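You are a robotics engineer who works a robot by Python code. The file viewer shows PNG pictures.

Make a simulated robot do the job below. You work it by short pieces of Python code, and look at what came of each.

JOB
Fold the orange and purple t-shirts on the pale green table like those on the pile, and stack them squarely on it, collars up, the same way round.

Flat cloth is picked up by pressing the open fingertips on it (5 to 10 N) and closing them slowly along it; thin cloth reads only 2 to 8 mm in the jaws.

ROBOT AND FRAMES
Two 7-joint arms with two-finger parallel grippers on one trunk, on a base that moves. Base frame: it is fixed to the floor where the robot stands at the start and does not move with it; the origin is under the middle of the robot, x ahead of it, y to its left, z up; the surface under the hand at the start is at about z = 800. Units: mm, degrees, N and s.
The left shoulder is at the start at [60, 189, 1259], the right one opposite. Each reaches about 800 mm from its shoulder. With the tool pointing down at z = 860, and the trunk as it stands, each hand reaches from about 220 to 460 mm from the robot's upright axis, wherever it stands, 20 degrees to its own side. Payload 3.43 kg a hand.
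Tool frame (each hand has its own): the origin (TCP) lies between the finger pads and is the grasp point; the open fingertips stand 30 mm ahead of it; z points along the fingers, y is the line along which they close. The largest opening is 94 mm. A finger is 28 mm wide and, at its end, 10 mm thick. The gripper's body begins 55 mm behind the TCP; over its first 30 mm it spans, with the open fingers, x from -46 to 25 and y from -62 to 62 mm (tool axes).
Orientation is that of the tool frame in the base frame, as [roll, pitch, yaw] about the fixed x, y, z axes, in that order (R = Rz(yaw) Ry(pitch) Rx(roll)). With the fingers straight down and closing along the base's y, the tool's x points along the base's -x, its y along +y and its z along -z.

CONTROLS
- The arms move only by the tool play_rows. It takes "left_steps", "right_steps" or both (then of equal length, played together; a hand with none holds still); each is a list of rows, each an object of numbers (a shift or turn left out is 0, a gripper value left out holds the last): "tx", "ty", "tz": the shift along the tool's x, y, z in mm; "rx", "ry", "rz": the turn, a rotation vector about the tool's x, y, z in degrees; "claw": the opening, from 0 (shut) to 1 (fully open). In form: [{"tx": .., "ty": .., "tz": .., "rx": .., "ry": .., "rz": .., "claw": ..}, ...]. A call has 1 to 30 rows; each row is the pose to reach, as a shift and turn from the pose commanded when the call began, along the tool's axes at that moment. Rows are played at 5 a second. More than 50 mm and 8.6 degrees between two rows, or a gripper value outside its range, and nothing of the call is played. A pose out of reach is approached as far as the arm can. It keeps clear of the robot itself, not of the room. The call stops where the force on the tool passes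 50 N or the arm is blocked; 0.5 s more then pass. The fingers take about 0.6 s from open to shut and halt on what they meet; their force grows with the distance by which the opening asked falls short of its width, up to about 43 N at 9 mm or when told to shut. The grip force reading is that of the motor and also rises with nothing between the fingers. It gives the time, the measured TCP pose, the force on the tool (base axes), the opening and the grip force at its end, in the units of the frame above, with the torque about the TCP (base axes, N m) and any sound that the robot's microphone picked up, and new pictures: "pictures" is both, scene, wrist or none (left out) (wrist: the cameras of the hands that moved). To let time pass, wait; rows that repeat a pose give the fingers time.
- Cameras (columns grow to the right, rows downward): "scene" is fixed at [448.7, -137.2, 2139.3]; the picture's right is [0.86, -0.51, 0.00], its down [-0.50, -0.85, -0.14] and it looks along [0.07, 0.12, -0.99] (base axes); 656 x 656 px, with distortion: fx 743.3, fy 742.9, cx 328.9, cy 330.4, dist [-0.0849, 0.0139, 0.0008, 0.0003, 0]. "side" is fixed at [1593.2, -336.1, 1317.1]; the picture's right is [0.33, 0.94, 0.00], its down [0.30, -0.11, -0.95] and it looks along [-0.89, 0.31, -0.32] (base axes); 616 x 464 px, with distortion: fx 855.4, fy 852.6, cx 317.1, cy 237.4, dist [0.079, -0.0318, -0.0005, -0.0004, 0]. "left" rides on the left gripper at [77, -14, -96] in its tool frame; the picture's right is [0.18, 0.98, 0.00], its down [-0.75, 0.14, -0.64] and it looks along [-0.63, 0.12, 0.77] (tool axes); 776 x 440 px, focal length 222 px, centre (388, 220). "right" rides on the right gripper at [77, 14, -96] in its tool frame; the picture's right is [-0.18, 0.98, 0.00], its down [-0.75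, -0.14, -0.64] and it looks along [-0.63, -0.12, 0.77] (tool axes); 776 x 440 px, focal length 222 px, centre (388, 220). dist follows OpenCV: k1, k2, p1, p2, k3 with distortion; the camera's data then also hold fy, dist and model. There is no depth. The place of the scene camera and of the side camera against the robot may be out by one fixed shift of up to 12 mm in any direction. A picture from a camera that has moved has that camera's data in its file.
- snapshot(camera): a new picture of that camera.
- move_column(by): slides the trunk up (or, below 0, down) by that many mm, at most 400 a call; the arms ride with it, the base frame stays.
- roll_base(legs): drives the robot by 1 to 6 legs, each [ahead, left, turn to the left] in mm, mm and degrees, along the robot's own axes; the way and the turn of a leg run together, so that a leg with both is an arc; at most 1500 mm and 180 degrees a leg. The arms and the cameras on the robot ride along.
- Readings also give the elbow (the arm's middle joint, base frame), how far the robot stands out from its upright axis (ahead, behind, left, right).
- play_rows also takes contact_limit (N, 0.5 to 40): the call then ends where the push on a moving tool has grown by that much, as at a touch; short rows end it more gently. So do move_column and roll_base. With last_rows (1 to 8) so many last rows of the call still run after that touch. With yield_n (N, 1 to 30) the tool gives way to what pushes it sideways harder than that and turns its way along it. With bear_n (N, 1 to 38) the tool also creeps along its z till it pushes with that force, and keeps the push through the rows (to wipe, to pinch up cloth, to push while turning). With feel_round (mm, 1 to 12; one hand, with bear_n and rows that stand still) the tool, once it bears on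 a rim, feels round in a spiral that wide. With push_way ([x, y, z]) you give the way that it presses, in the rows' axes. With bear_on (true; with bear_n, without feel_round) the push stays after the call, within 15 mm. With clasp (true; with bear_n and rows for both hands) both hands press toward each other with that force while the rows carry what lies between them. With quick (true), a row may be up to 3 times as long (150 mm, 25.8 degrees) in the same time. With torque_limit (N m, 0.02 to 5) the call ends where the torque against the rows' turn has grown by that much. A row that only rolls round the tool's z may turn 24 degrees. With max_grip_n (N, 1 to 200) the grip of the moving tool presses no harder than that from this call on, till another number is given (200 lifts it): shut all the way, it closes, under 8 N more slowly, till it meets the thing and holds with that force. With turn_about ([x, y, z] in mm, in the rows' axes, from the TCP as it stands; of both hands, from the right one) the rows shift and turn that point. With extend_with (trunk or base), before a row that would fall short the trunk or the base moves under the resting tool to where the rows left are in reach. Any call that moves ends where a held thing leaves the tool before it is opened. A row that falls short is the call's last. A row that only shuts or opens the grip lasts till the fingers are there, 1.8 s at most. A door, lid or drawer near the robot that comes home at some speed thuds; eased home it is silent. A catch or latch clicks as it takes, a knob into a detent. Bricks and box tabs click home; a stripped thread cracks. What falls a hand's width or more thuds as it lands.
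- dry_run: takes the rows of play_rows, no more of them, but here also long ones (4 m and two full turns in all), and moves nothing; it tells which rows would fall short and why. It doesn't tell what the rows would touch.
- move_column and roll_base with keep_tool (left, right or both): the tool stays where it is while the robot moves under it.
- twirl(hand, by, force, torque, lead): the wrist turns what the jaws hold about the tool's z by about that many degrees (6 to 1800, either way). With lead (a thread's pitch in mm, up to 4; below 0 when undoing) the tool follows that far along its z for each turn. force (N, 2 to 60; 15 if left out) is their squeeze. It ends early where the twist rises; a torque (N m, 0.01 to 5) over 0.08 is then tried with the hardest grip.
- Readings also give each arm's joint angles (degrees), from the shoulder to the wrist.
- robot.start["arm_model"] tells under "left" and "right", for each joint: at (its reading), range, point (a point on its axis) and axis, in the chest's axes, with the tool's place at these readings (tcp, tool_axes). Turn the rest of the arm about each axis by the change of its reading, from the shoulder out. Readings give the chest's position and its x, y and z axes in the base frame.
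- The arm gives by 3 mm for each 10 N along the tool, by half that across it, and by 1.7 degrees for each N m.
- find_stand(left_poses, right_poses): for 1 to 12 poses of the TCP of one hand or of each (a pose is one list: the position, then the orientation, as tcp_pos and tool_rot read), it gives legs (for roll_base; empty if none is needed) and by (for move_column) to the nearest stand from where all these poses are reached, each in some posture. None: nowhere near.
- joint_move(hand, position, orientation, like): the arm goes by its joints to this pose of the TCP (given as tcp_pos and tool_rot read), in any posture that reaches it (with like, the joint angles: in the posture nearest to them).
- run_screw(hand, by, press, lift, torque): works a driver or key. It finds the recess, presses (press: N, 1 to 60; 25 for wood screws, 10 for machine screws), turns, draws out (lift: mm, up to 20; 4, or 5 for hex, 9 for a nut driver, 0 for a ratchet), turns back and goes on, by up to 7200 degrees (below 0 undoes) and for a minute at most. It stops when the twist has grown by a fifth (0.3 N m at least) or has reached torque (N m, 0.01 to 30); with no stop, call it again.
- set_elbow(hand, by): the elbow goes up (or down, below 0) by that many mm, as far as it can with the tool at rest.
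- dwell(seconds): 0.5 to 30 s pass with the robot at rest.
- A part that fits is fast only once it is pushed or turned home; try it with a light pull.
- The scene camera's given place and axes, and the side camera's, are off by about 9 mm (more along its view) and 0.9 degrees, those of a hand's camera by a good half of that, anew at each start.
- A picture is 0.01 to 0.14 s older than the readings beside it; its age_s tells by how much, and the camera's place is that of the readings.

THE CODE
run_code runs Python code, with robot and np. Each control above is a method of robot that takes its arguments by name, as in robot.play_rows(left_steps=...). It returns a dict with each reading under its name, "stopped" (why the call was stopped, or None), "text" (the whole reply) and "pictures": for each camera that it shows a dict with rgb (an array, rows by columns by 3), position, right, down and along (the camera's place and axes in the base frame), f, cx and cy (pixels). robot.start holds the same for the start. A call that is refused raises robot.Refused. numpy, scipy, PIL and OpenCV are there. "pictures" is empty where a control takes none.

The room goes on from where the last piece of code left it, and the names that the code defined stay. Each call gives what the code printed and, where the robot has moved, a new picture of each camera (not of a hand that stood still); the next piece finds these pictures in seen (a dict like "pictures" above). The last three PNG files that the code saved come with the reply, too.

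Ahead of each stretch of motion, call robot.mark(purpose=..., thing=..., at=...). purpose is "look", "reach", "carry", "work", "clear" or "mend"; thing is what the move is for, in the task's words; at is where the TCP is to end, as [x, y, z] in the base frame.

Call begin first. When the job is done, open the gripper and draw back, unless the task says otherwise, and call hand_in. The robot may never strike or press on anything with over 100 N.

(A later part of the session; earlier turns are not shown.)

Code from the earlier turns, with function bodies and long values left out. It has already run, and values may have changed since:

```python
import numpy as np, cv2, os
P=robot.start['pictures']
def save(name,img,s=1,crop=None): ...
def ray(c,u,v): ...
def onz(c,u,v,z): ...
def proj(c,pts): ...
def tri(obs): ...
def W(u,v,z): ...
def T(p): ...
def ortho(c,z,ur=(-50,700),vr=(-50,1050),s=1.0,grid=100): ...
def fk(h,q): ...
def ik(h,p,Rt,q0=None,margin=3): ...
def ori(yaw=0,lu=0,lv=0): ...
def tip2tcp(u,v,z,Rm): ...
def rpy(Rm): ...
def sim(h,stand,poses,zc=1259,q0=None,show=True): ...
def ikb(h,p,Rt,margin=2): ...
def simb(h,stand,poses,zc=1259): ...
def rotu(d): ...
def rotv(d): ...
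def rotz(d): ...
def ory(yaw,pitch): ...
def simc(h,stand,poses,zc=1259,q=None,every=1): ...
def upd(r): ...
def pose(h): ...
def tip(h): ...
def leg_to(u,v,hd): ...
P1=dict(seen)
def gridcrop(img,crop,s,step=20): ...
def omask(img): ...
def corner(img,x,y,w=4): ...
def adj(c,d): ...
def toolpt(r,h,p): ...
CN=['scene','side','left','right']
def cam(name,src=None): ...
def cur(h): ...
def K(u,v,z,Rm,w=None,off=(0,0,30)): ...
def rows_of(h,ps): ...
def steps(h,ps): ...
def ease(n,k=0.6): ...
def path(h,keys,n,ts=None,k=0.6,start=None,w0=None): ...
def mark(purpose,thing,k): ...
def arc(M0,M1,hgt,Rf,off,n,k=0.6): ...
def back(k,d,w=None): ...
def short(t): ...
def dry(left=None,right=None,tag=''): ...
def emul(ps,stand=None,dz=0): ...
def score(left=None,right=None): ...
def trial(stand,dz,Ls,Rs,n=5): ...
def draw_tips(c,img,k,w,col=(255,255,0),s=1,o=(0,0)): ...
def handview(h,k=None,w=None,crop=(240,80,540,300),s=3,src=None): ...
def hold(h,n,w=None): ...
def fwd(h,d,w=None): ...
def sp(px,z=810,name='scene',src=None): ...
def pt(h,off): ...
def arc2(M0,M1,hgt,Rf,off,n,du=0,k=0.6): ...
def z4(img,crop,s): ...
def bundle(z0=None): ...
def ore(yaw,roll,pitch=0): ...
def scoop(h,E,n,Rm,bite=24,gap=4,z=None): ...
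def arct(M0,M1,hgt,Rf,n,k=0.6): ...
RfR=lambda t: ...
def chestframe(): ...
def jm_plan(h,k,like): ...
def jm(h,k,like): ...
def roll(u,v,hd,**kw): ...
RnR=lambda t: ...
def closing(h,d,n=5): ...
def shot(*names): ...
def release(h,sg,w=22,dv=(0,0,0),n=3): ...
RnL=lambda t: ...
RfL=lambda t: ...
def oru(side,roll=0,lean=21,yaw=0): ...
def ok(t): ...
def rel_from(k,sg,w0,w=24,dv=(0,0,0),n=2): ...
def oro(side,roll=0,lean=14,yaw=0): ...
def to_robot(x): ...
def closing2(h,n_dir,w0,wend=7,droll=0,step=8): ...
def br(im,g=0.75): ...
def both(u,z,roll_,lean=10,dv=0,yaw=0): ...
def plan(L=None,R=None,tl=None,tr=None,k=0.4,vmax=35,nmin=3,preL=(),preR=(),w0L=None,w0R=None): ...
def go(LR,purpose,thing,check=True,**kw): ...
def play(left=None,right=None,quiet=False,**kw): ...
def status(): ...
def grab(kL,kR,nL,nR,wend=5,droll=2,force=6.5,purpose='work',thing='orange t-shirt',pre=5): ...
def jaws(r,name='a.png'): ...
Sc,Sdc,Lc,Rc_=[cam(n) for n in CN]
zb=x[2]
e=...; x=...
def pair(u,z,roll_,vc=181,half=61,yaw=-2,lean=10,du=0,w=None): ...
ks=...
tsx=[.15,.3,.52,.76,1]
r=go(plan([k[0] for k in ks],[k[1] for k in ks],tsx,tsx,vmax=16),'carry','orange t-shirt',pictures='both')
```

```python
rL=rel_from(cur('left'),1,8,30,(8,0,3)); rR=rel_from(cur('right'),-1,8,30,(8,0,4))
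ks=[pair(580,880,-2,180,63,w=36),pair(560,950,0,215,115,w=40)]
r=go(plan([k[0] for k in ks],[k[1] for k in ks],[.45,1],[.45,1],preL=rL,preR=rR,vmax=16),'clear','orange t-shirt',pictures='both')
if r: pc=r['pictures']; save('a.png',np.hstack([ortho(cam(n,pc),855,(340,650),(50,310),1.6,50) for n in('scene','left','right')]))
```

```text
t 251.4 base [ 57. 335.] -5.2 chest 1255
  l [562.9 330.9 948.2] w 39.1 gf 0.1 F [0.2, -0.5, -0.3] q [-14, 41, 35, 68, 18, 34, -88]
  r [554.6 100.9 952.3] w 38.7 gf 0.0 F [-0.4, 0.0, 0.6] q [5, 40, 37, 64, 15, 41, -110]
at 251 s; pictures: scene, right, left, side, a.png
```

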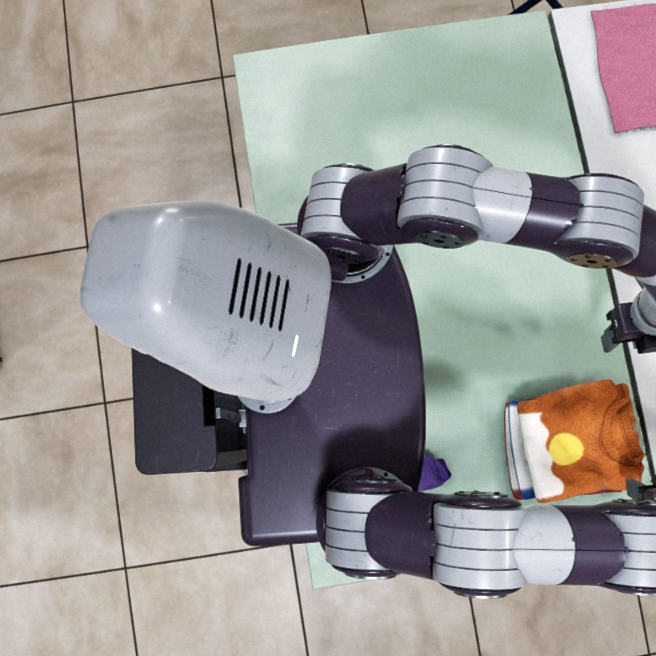

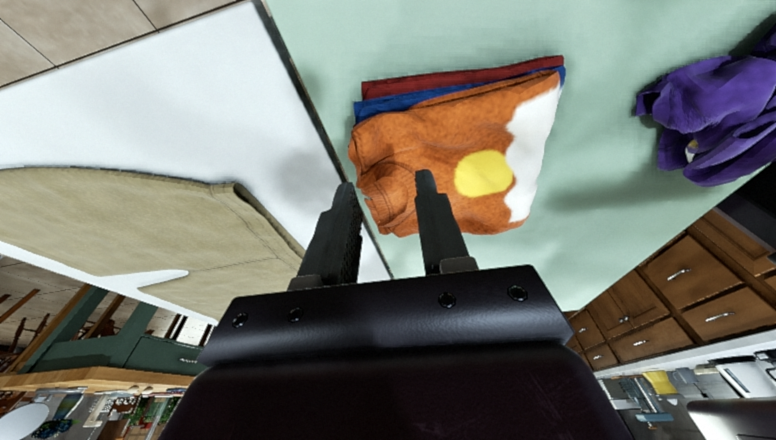

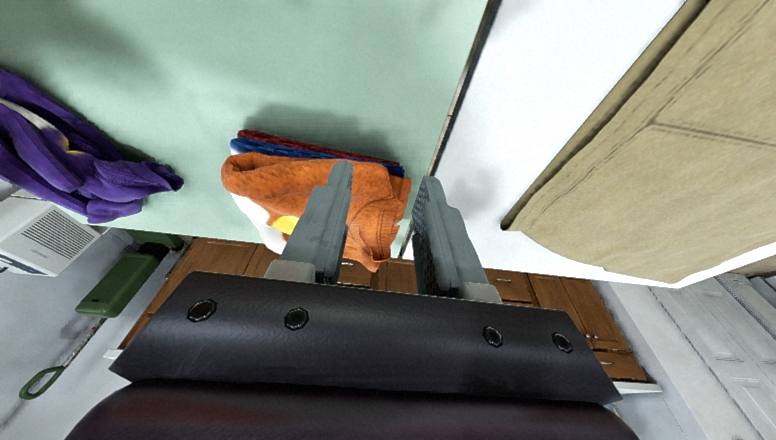

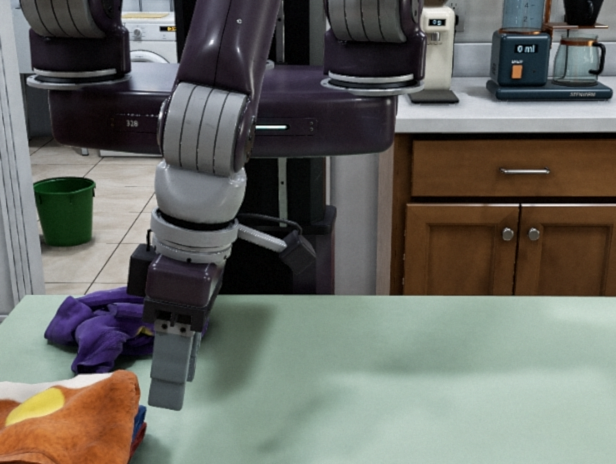

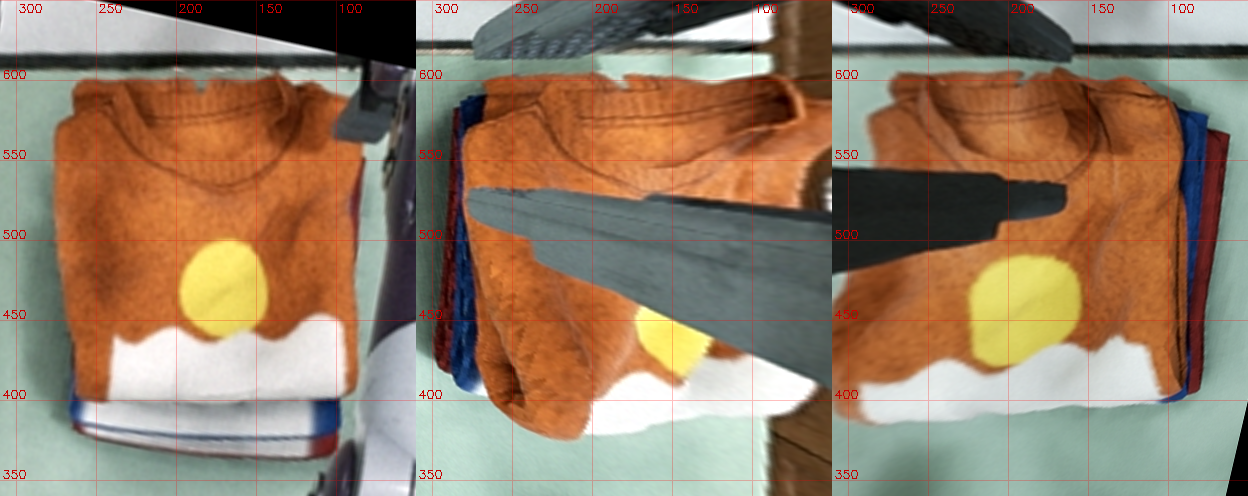

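```python
mark('reach','purple t-shirt',W(270,140,980))
r=roll(-225,335,-1); status()
pc=shot('scene','side','left','right'); PP=pc
save('a.png',np.hstack([br(ortho(cam('scene',P),830,(30,300),(60,320),2.6,50),.7),br(z4(pc['right']['rgb'],(330,20,640,300),702/280),.7)[:702]]))
```

```text
t 253.8 base [-230.  337.] -1.0 chest 1255
  l [273.7 367.2 948.6] w 39.1 gf 0.1 F [0.4, 0.0, 0.0] q [-14, 41, 35, 68, 17, 34, -87]
  r [282.6 137.1 953.1] w 38.7 gf 0.1 F [-0.3, -0.1, 0.7] q [5, 40, 37, 64, 16, 40, -111]
Traceback (most recent call last):
  File "code82", line 5, in <module>
    save('a.png',np.hstack([br(ortho(cam('scene',P),830,(30,300),(60,320),2.6,50),.7),br(z4(pc['right']['rgb'],(330,20,640,300),702/280),.7)[:702]]))
                 ~~~~~~~~~^^^^^^^^^^^^^^^^^^^^^^^^^^^^^^^^^^^^^^^^^^^^^^^^^^^^^^^^^^^^^^^^^^^^^^^^^^^^^^^^^^^^^^^^^^^^^^^^^^^^^^^^^^^^^^^^^^^^^^^^^^
ValueError: all the input array dimensions except for the concatenation axis must match exactly, but along dimension 0, the array at index 0 has size 703 and the array at index 1 has size 702
at 254 s; pictures: scene, right, left, side
```

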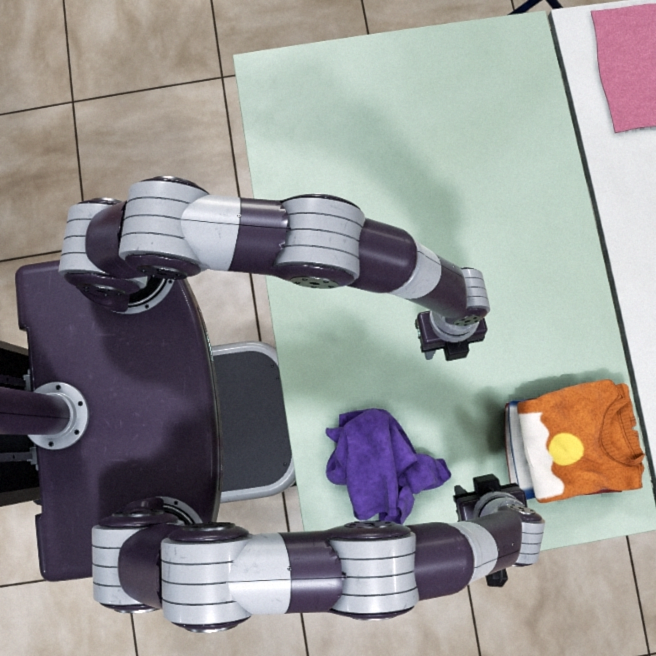

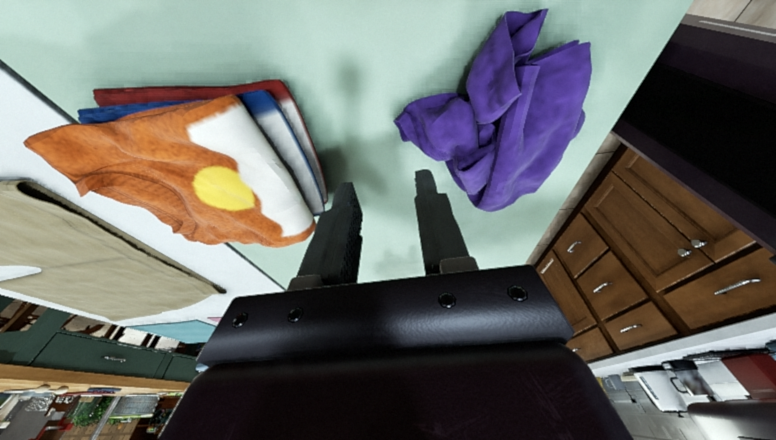

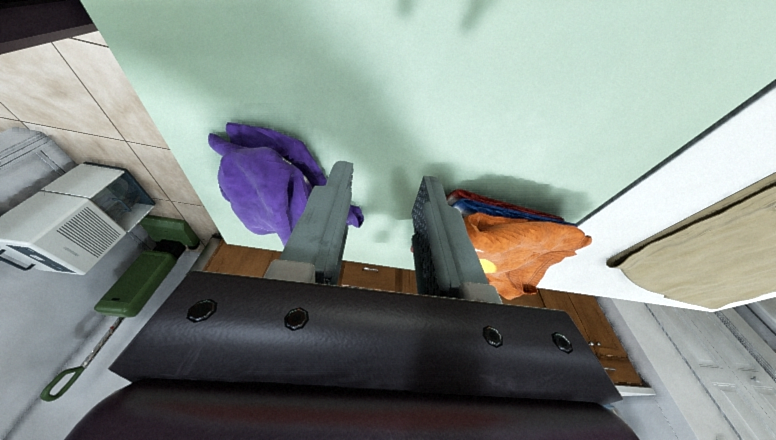

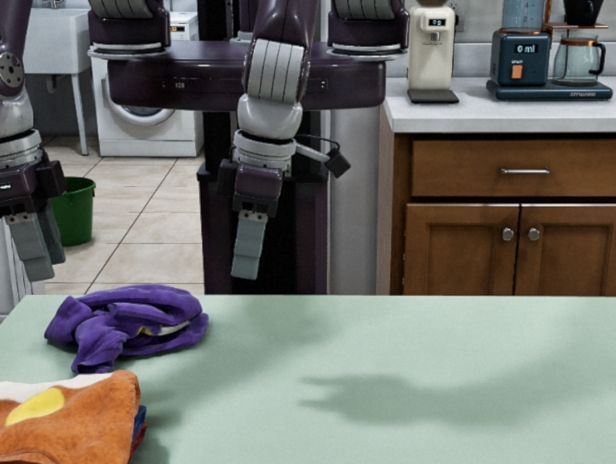

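```python
def hs(ims):
    H=max(i.shape[0] for i in ims); return np.hstack([np.pad(i,((0,H-i.shape[0]),(0,0),(0,0))) for i in ims])
def purp(im):
    g=im[...,2].astype(float); lo,hi=np.percentile(g[im[...,2].astype(int)>im[...,1].astype(int)+15],[1,99.5]); o=(np.clip((g-lo)/(hi-lo),0,1)*255).astype('u1')
    m=(im[...,2].astype(int)>im[...,1].astype(int)+5)[...,None]; return np.where(m,np.dstack([o*0.8,o*0.65,o]).astype('u1'),im)
save('a.png',hs([purp(ortho(cam('scene',P),830,(30,300),(60,320),2.8,50)),purp(gridcrop(seen['right']['rgb'],(385,0,605,220),3.5))]))
```

```text
at 254 s; pictures: a.png
```

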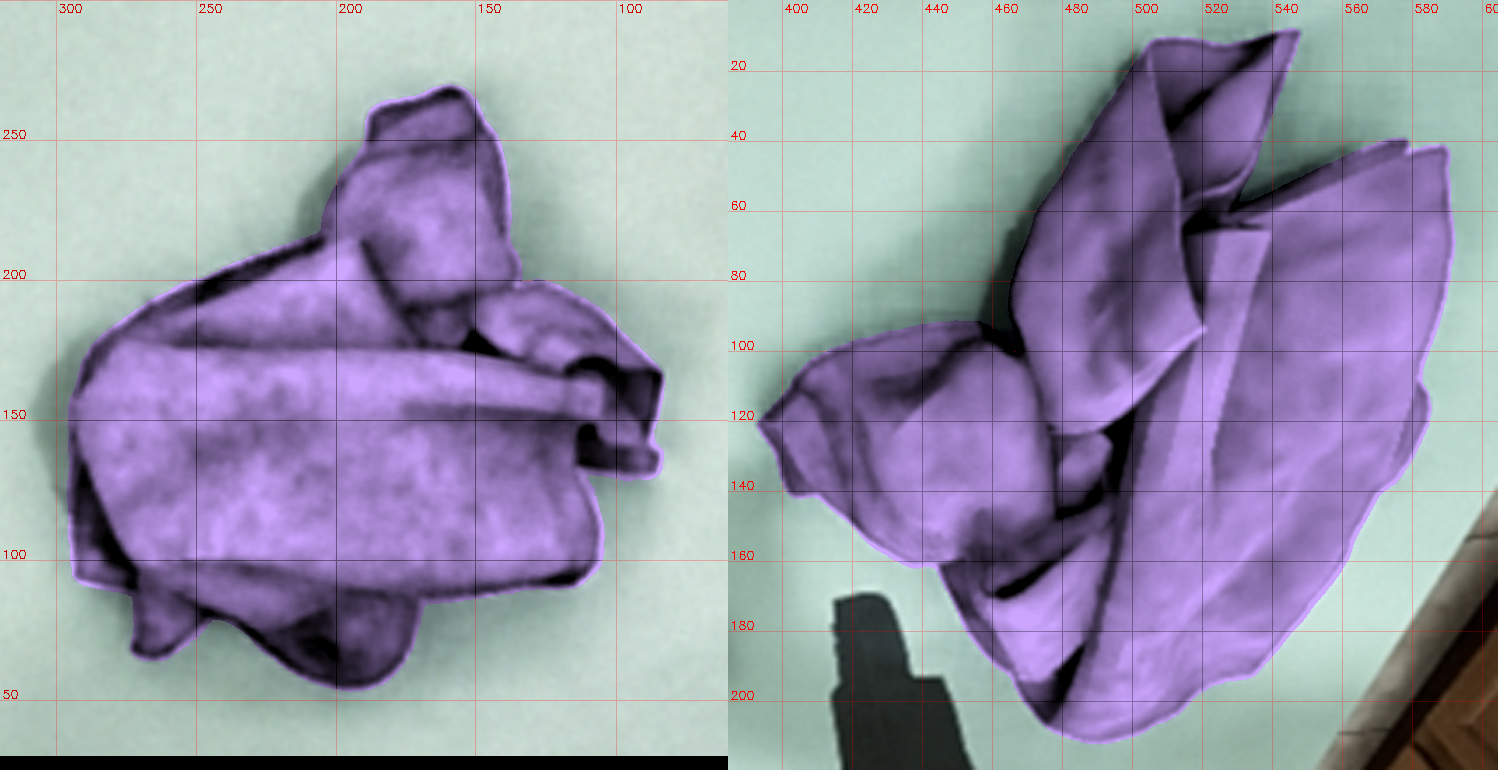

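```python
Sc,Sdc,L0c,R0c=[cam(n,P) for n in CN]; R1c=cam('right',P1); Rn=cam('right'); Ln=cam('left')
for n,o in dict(A=[(Sc,357,519),(Rn,590,42),(L0c,17,20)],A2=[(Sc,357,519),(R1c,58,100),(R0c,289,176)],B=[(Sc,417,461),(Sdc,110,305),(Rn,458,170)],pleat=[(Sc,394,515),(Rn,530,66),(L0c,8,66)],farcuff=[(Sc,451,474),(Rn,393,121),(Sdc,82,379)],rcuff=[(Sc,401,527),(Rn,505,11),(Sdc,45,336)],rcuff2=[(Sc,381,529),(Rn,547,9)],rtop=[(Sdc,70,296),(Rn,520,94)],nl=[(Sc,326,430),(Ln,209,135)],nl2=[(Sc,340,415),(Ln,228,123)]).items():
    x,e=tri(o); print(n,T(x).round(),e)
save('a.png',hs([purp(gridcrop(P['side']['rgb'],(35,275,215,390),5,10)),purp(gridcrop(seen['left']['rgb'],(200,115,340,250),4.2))]))
```

```text
A [ 99. 109. 832.] [4.1, 2.6, 2.6]
A2 [ 98. 112. 840.] [3.0, 2.8, 3.8]
B [212. 190. 878.] [3.9, 2.8, 3.0]
pleat [158. 108. 857.] [0.5, 2.7, 2.7]
farcuff [275. 160. 807.] [3.2, 2.4, 2.6]
rcuff [170.  82. 814.] [0.7, 3.0, 3.3]
rcuff2 [135.  84. 810.] [0.9, 0.9]
rtop [170. 124. 873.] [0.9, 0.9]
nl [ 65. 271. 804.] [1.7, 1.7]
nl2 [ 94. 293. 804.] [1.9, 1.9]
at 254 s; pictures: a.png
```

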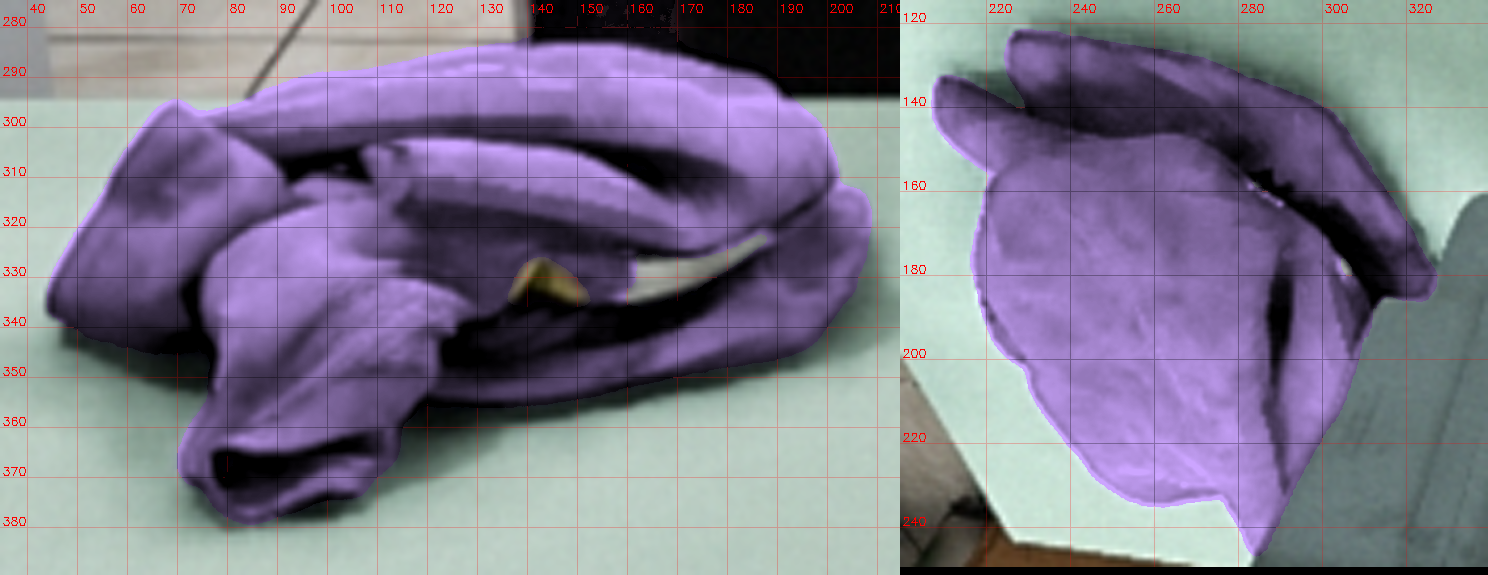

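```python
hL=K(262,182,875,oro(1,-3,10,0),36); hR=K(178,104,900,oro(-1,0,22,0),30)
r=go(plan([K(275,260,930,oro(1,0,12,0)),hL],[K(225,110,935,oro(-1,0,18,0)),hR],[.5,1],[.5,1],vmax=25),'reach','purple t-shirt',pictures='wrist')
if r: pc=r['pictures']; save('a.png',hs([purp(gridcrop(pc[h]['rgb'],(290,80,490,260),3.6)) for h in('left','right')]))
```

```text
t 256.9 base [-230.  337.] -1.0 chest 1255
  l [263.5 182.3 874.3] w 36.1 gf 0.1 F [0.5, -0.2, -0.4] q [-33, 73, 18, 41, 14, 45, -65]
  r [178.8 104.  899.7] w 31.6 gf 0.1 F [0.0, -0.2, 1.3] q [19, 34, 54, 72, 38, 35, -145]
at 257 s; pictures: scene, right, left, side, a.png
```

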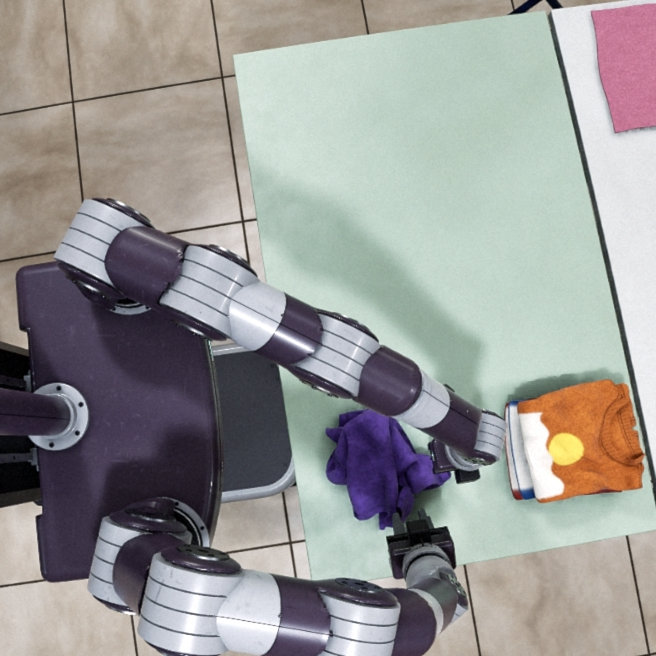

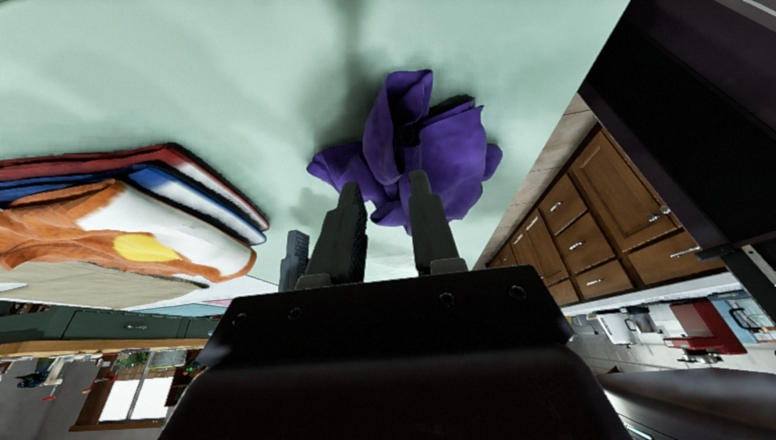

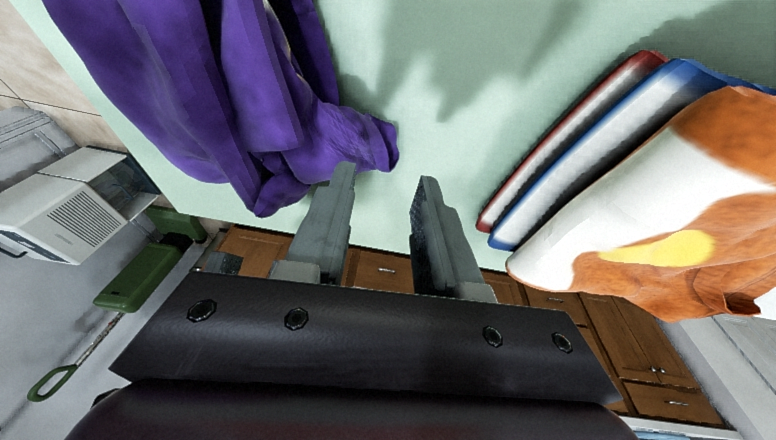

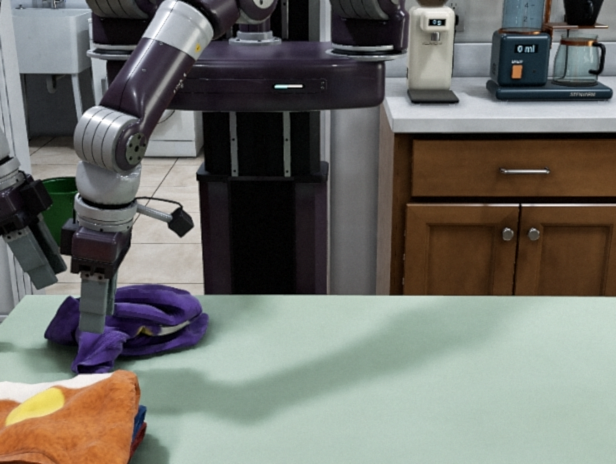

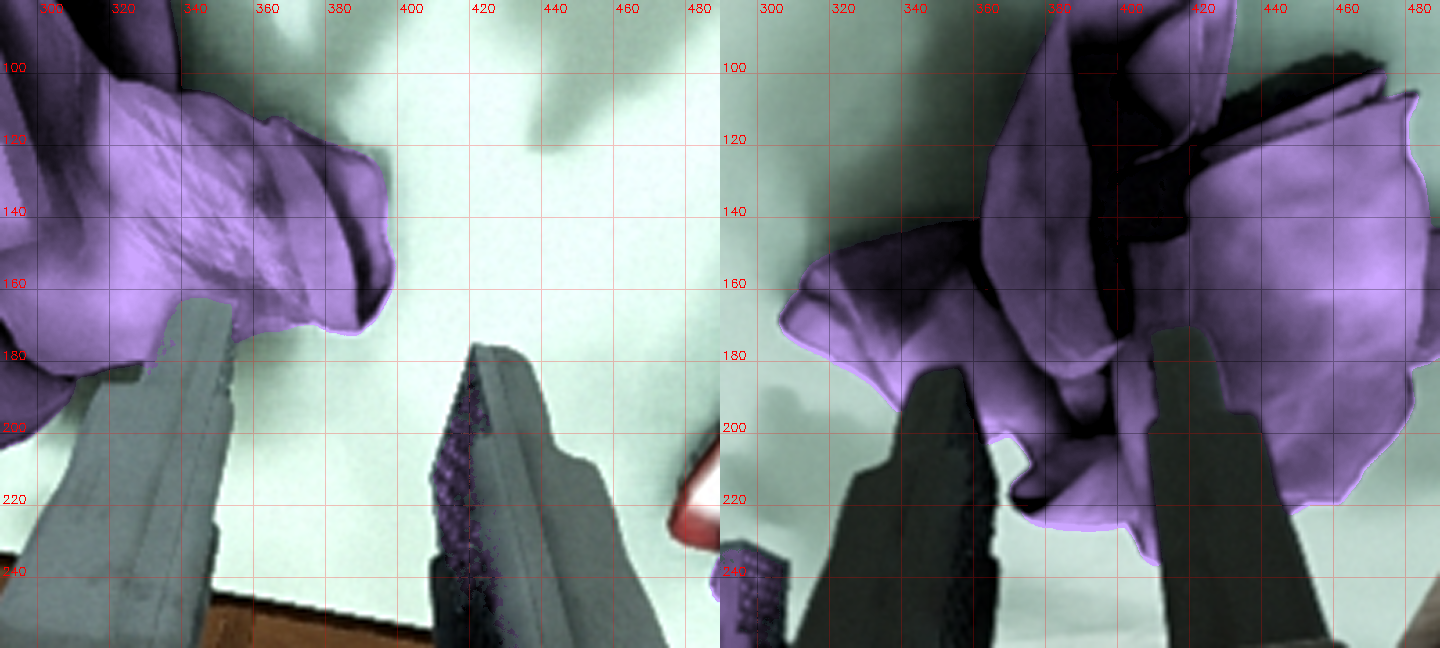

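```python
save('a.png',hs([purp(gridcrop(seen['left']['rgb'],(150,0,350,225),3.4)),purp(gridcrop(seen['right']['rgb'],(370,60,510,200),5.4))]))
Ln,Rn=cam('left'),cam('right'); Rp=cam('right',PP)
for n,o in dict(Aup=[(Rn,483,106),(Rp,590,42)],Alow=[(Rn,474,99),(Rp,578,40)],hemAtPleat=[(Rn,423,126),(Rp,528,58)],Bend=[(Rn,371,218),(Rp,458,170),(Sdc,110,305)]).items():
    x,e=tri(o); print(n,T(x).round(),e)
print(proj(Ln,[W(212,190,878),W(200,215,875),W(180,200,870),W(158,108,857)]).round())
```

```text
Aup [ 97. 111. 824.] [0.7, 0.7]
Alow [101. 111. 814.] [0.5, 0.5]
hemAtPleat [147. 115. 828.] [2.2, 2.2]
Bend [212. 187. 875.] [4.8, 3.8, 3.6]
[[299. 164.]
 [272. 116.]
 [245. 130.]
 [257. 212.]]
at 257 s; pictures: a.png
```

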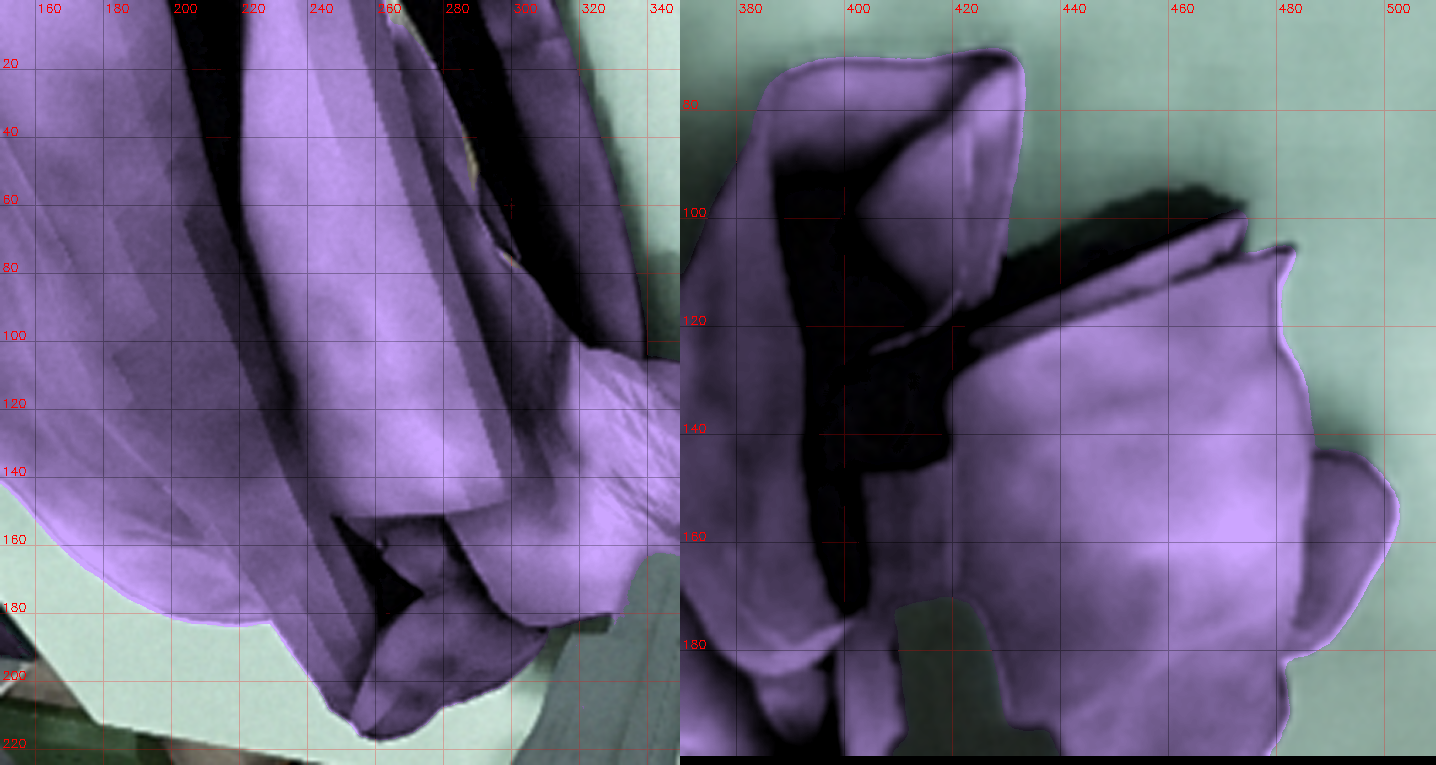

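```python
print(sp((397,130),806,'left'),sp((396,165),806,'left'),sp((388,74),808,'right'),sp((430,71),808,'right'))
gL,dL=scoop('left',(274,172),(-1,0.1),oro(1,-3,17,-6),bite=32,z=805); gR=K(156,97,810,oro(-1,0,21,0),64)
r=go(plan([back(gL,25),back(gL,3)],[K(156,78,860,oro(-1,0,21,0),64),back(gR,3)],vmax=16),'reach','purple t-shirt')
if r and not r['stopped']:
    r=play(hold('left',5),hold('right',5),bear_n=5)
    if not r['stopped']:
        mark('work','purple t-shirt',gR); cl=closing2('left',(-1,0.1),36,5,2,20/5); p,Rm=cur('right')
        r=play(cl,[(p,Rm,w) for w in (55,45,35,25,16,0)],bear_n=4.5,pictures='wrist'); jaws(r)
```

```text
[268.4 187.2] [275. 153.] [168.2  79. ] [136.2  83.7]
t 259.0 base [-230.  337.] -1.0 chest 1255
  l [261.1 174.9 806.9] w 36.1 gf 0.1 F [0.7, 0.2, 0.0] q [-31, 88, 15, 30, 24, 44, -80]
  r [156.7  96.4 812.2] w 63.8 gf 0.0 F [-0.2, -0.2, 1.1] q [21, 47, 58, 61, 44, 29, -154]
t 260.4 base [-230.  337.] -1.0 chest 1255
  l [260.9 173.2 803.5] w 36.1 gf 0.1 F [0.9, 1.0, 3.7] q [-32, 90, 14, 29, 23, 45, -79]
  r [157.1  97.5 809.1] w 63.8 gf 0.1 F [-0.1, -0.2, 1.1] q [21, 48, 58, 61, 44, 29, -154]
t 262.1 base [-230.  337.] -1.0 chest 1255
  l [246.  174.2 802.8] w 1.5 gf 43.0 F [1.4, -0.6, 2.5] q [-32, 87, 16, 32, 25, 44, -80]
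  r [156.6  98.5 806.4] w 5.0 gf 7.2 F [-0.4, -0.2, 4.8] q [21, 48, 58, 60, 44, 29, -154]
at 262 s; pictures: scene, right, left, side, a.png
```

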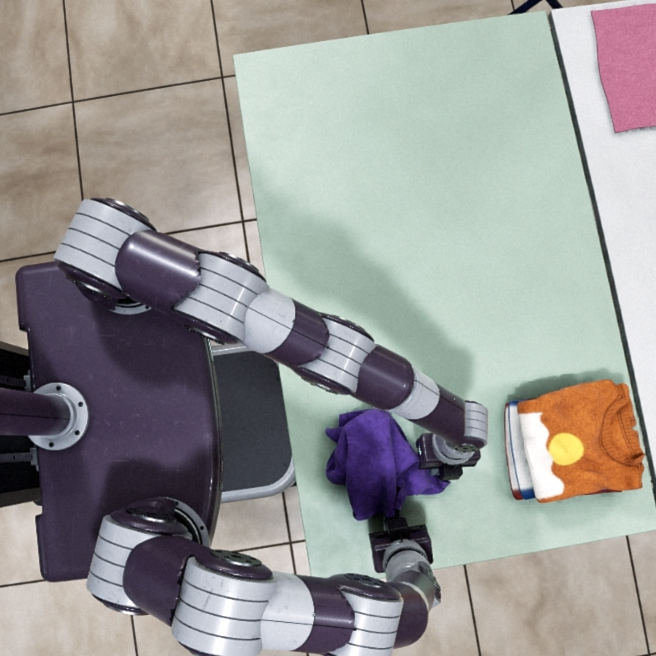

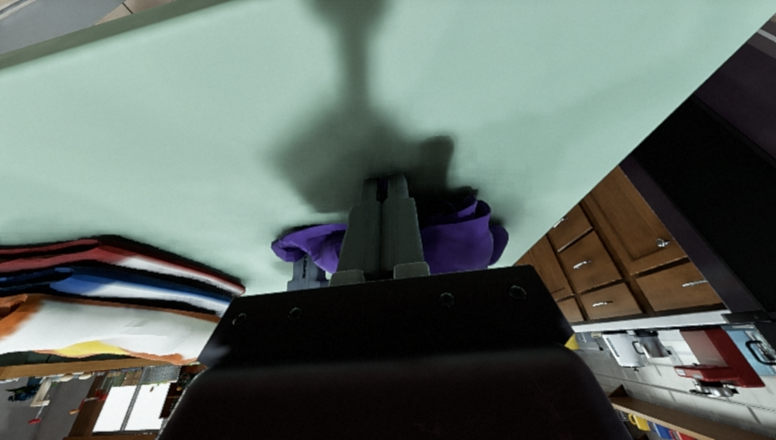

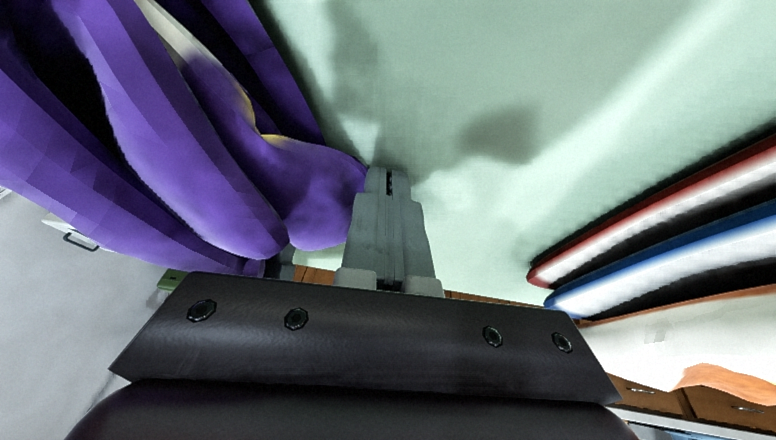

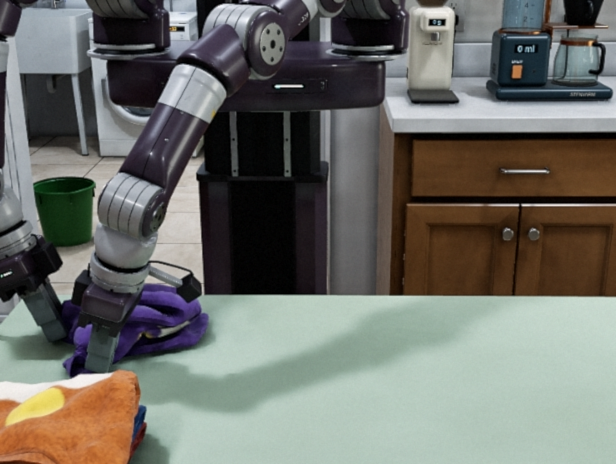

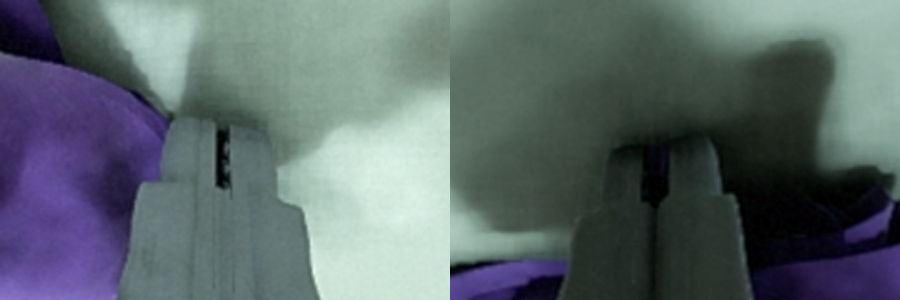

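```python
r=go(plan([K(238,205,930,oro(1,-3,16,-4)),K(215,400,1140,oro(1,0,14,0))],[K(172,100,930,oro(-1,0,18,0)),K(215,150,1140,oro(-1,0,14,0))],[.35,1],[.35,1],vmax=28),'work','purple t-shirt')
```

```text
right off by 5.0
t 266.4 base [-230.  337.] -1.0 chest 1257
  l [ 214.8  401.1 1139.3] w 1.5 gf 43.2 F [-1.6, -6.3, -0.5] q [-9, 7, 36, 85, 19, 51, -92]
  r [ 214.2  155.  1139.6] w 4.8 gf 7.0 F [1.7, 6.1, 0.5] q [6, 9, 33, 86, 17, 55, -108]
at 267 s; pictures: scene, right, left, side
```

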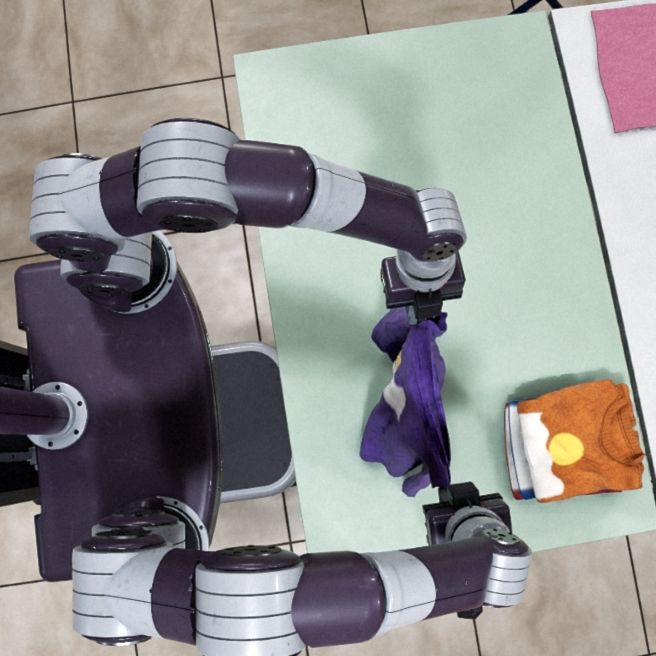

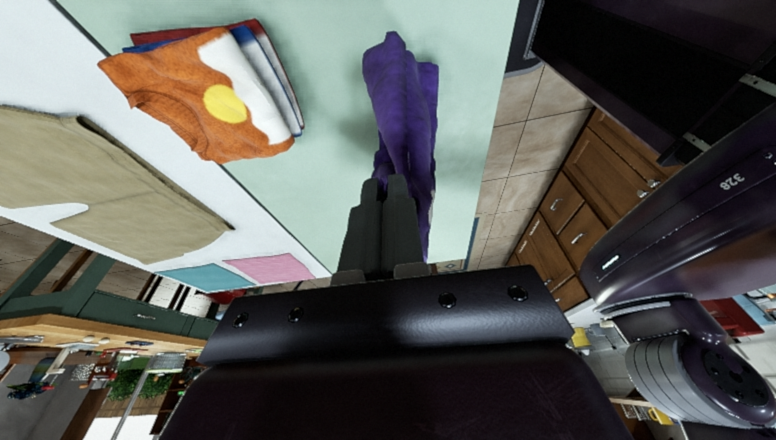

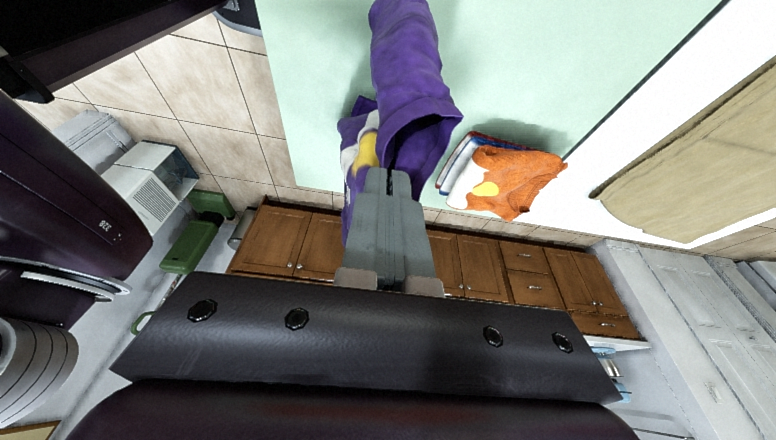

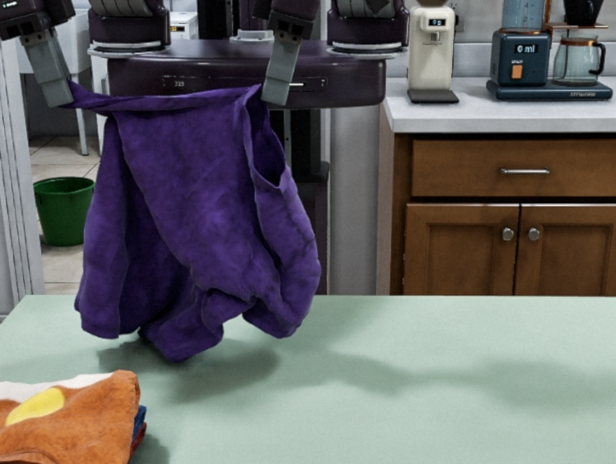

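```python
def pr(u,z,roll_,vc,half,yaw=0,lean=14,w=None):
    s,c=np.sin(np.radians(yaw))*half,np.cos(np.radians(yaw))*half
    return K(u-s,vc+c,z-2,oro(1,roll_,lean,yaw),w),K(u+s,vc-c,z+2,oro(-1,roll_,lean,yaw),w)
def go2(ks,purpose,thing,ts=None,vmax=28,k=0.4,preL=(),preR=(),**kw):
    return go(plan([x[0] for x in ks],[x[1] for x in ks],ts,ts,k=k,vmax=vmax,preL=preL,preR=preR),purpose,thing,**kw)
r=go2([pr(235,1165,12,300,115),pr(300,1175,25,337,114)],'carry','purple t-shirt')
if r and not r['stopped']:
    mark('carry','purple t-shirt',W(540,620,1190)); r=roll(0,640,-1); status()
```

```text
t 271.3 base [-230.  337.] -1.0 chest 1257
  l [ 301.5  453.5 1170.7] w 0.8 gf 43.0 F [-0.5, -1.1, -0.1] q [-1, 0, 41, 85, 27, 31, -111]
  r [ 300.2  222.  1176.4] w 4.8 gf 6.8 F [-0.5, 1.2, 0.3] q [-4, 3, 37, 86, 26, 31, -111]
t 274.3 base [ -3. 639.] -1.5 chest 1257
  l [ 530.4  752.6 1170.7] w 0.8 gf 42.9 F [0.1, -1.6, -0.2] q [-1, 0, 41, 85, 26, 31, -111]
  r [ 529.7  520.5 1175.9] w 4.8 gf 6.3 F [-0.2, 1.2, 0.4] q [-3, 3, 37, 86, 26, 31, -111]
at 275 s; pictures: scene, right, left, side
```

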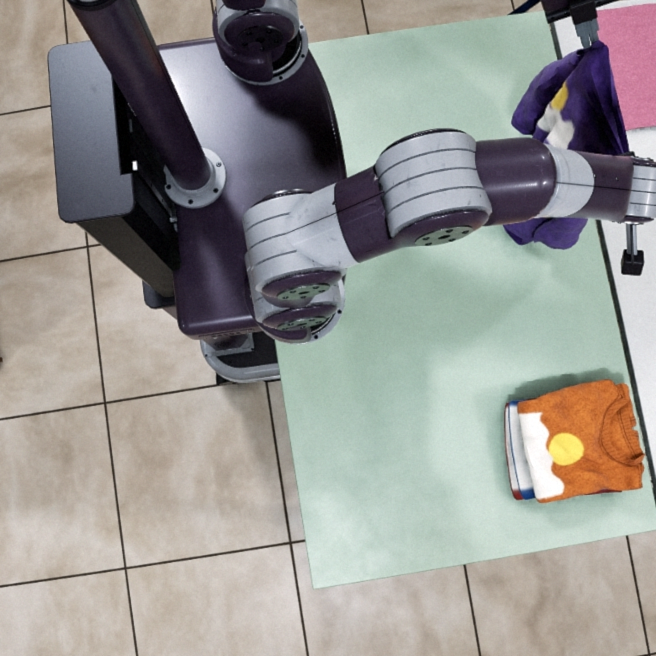

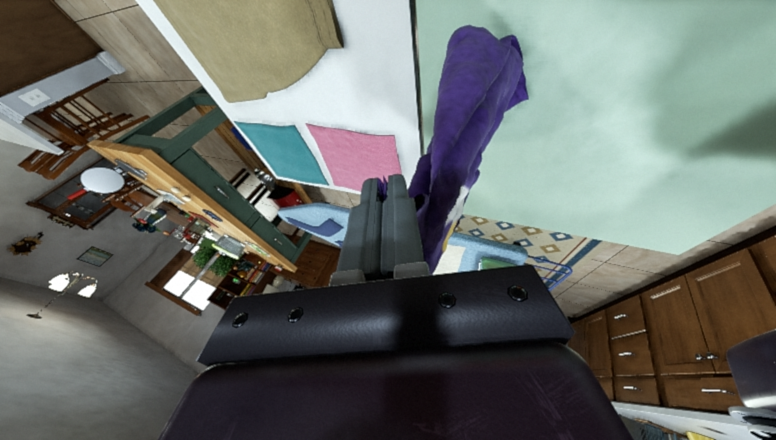

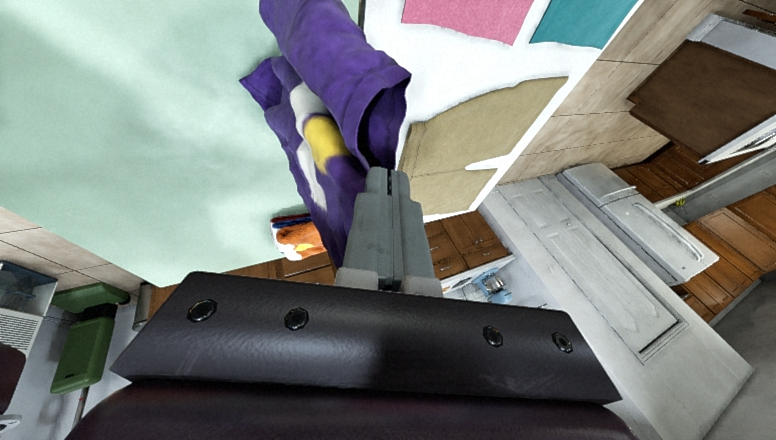

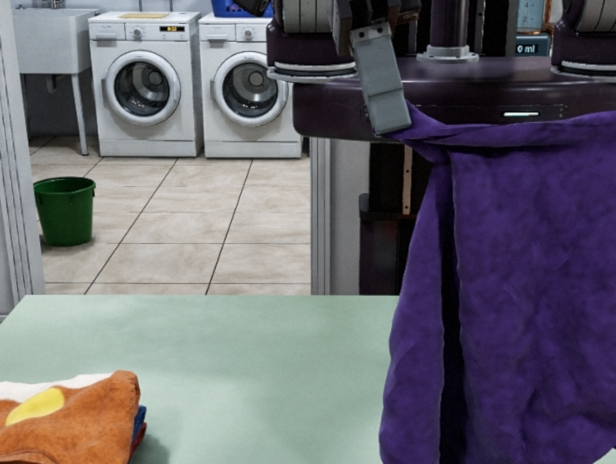

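```python
r=go2([pr(500,1110,16,634,110),pr(420,1000,0,630,109)],'work','purple t-shirt',vmax=30)
if r and not r['stopped']:
    mark('work','purple t-shirt',W(180,520,1000)); r=roll(-225,635,-1)
    if not r['stopped']:
        r=go2([pr(165,900,-6,630,109,8),pr(140,822,-10,630,109,14)],'work','purple t-shirt',vmax=28,pictures='scene')
```

```text
t 280.9 base [ -3. 639.] -1.5 chest 1257
  l [419.1 737.2 998.5] w 0.8 gf 43.1 F [0.4, -0.6, 0.0] q [-4, 14, 50, 87, 28, 30, -110]
  r [ 419.8  519.4 1002.1] w 4.6 gf 7.2 F [-0.1, 0.2, 0.5] q [-4, 16, 46, 88, 28, 31, -112]
t 285.7 base [-217.  638.] -1.0 chest 1257
  l [113.2 735.7 819.6] w 0.8 gf 43.3 F [0.5, -0.4, 0.3] q [-3, 32, 76, 66, 57, 20, -126]
  r [165.9 524.3 823.8] w 4.6 gf 6.5 F [0.2, 0.4, 0.8] q [-6, 50, 49, 66, 26, 29, -122]
at 286 s; pictures: scene, right, left, side
```

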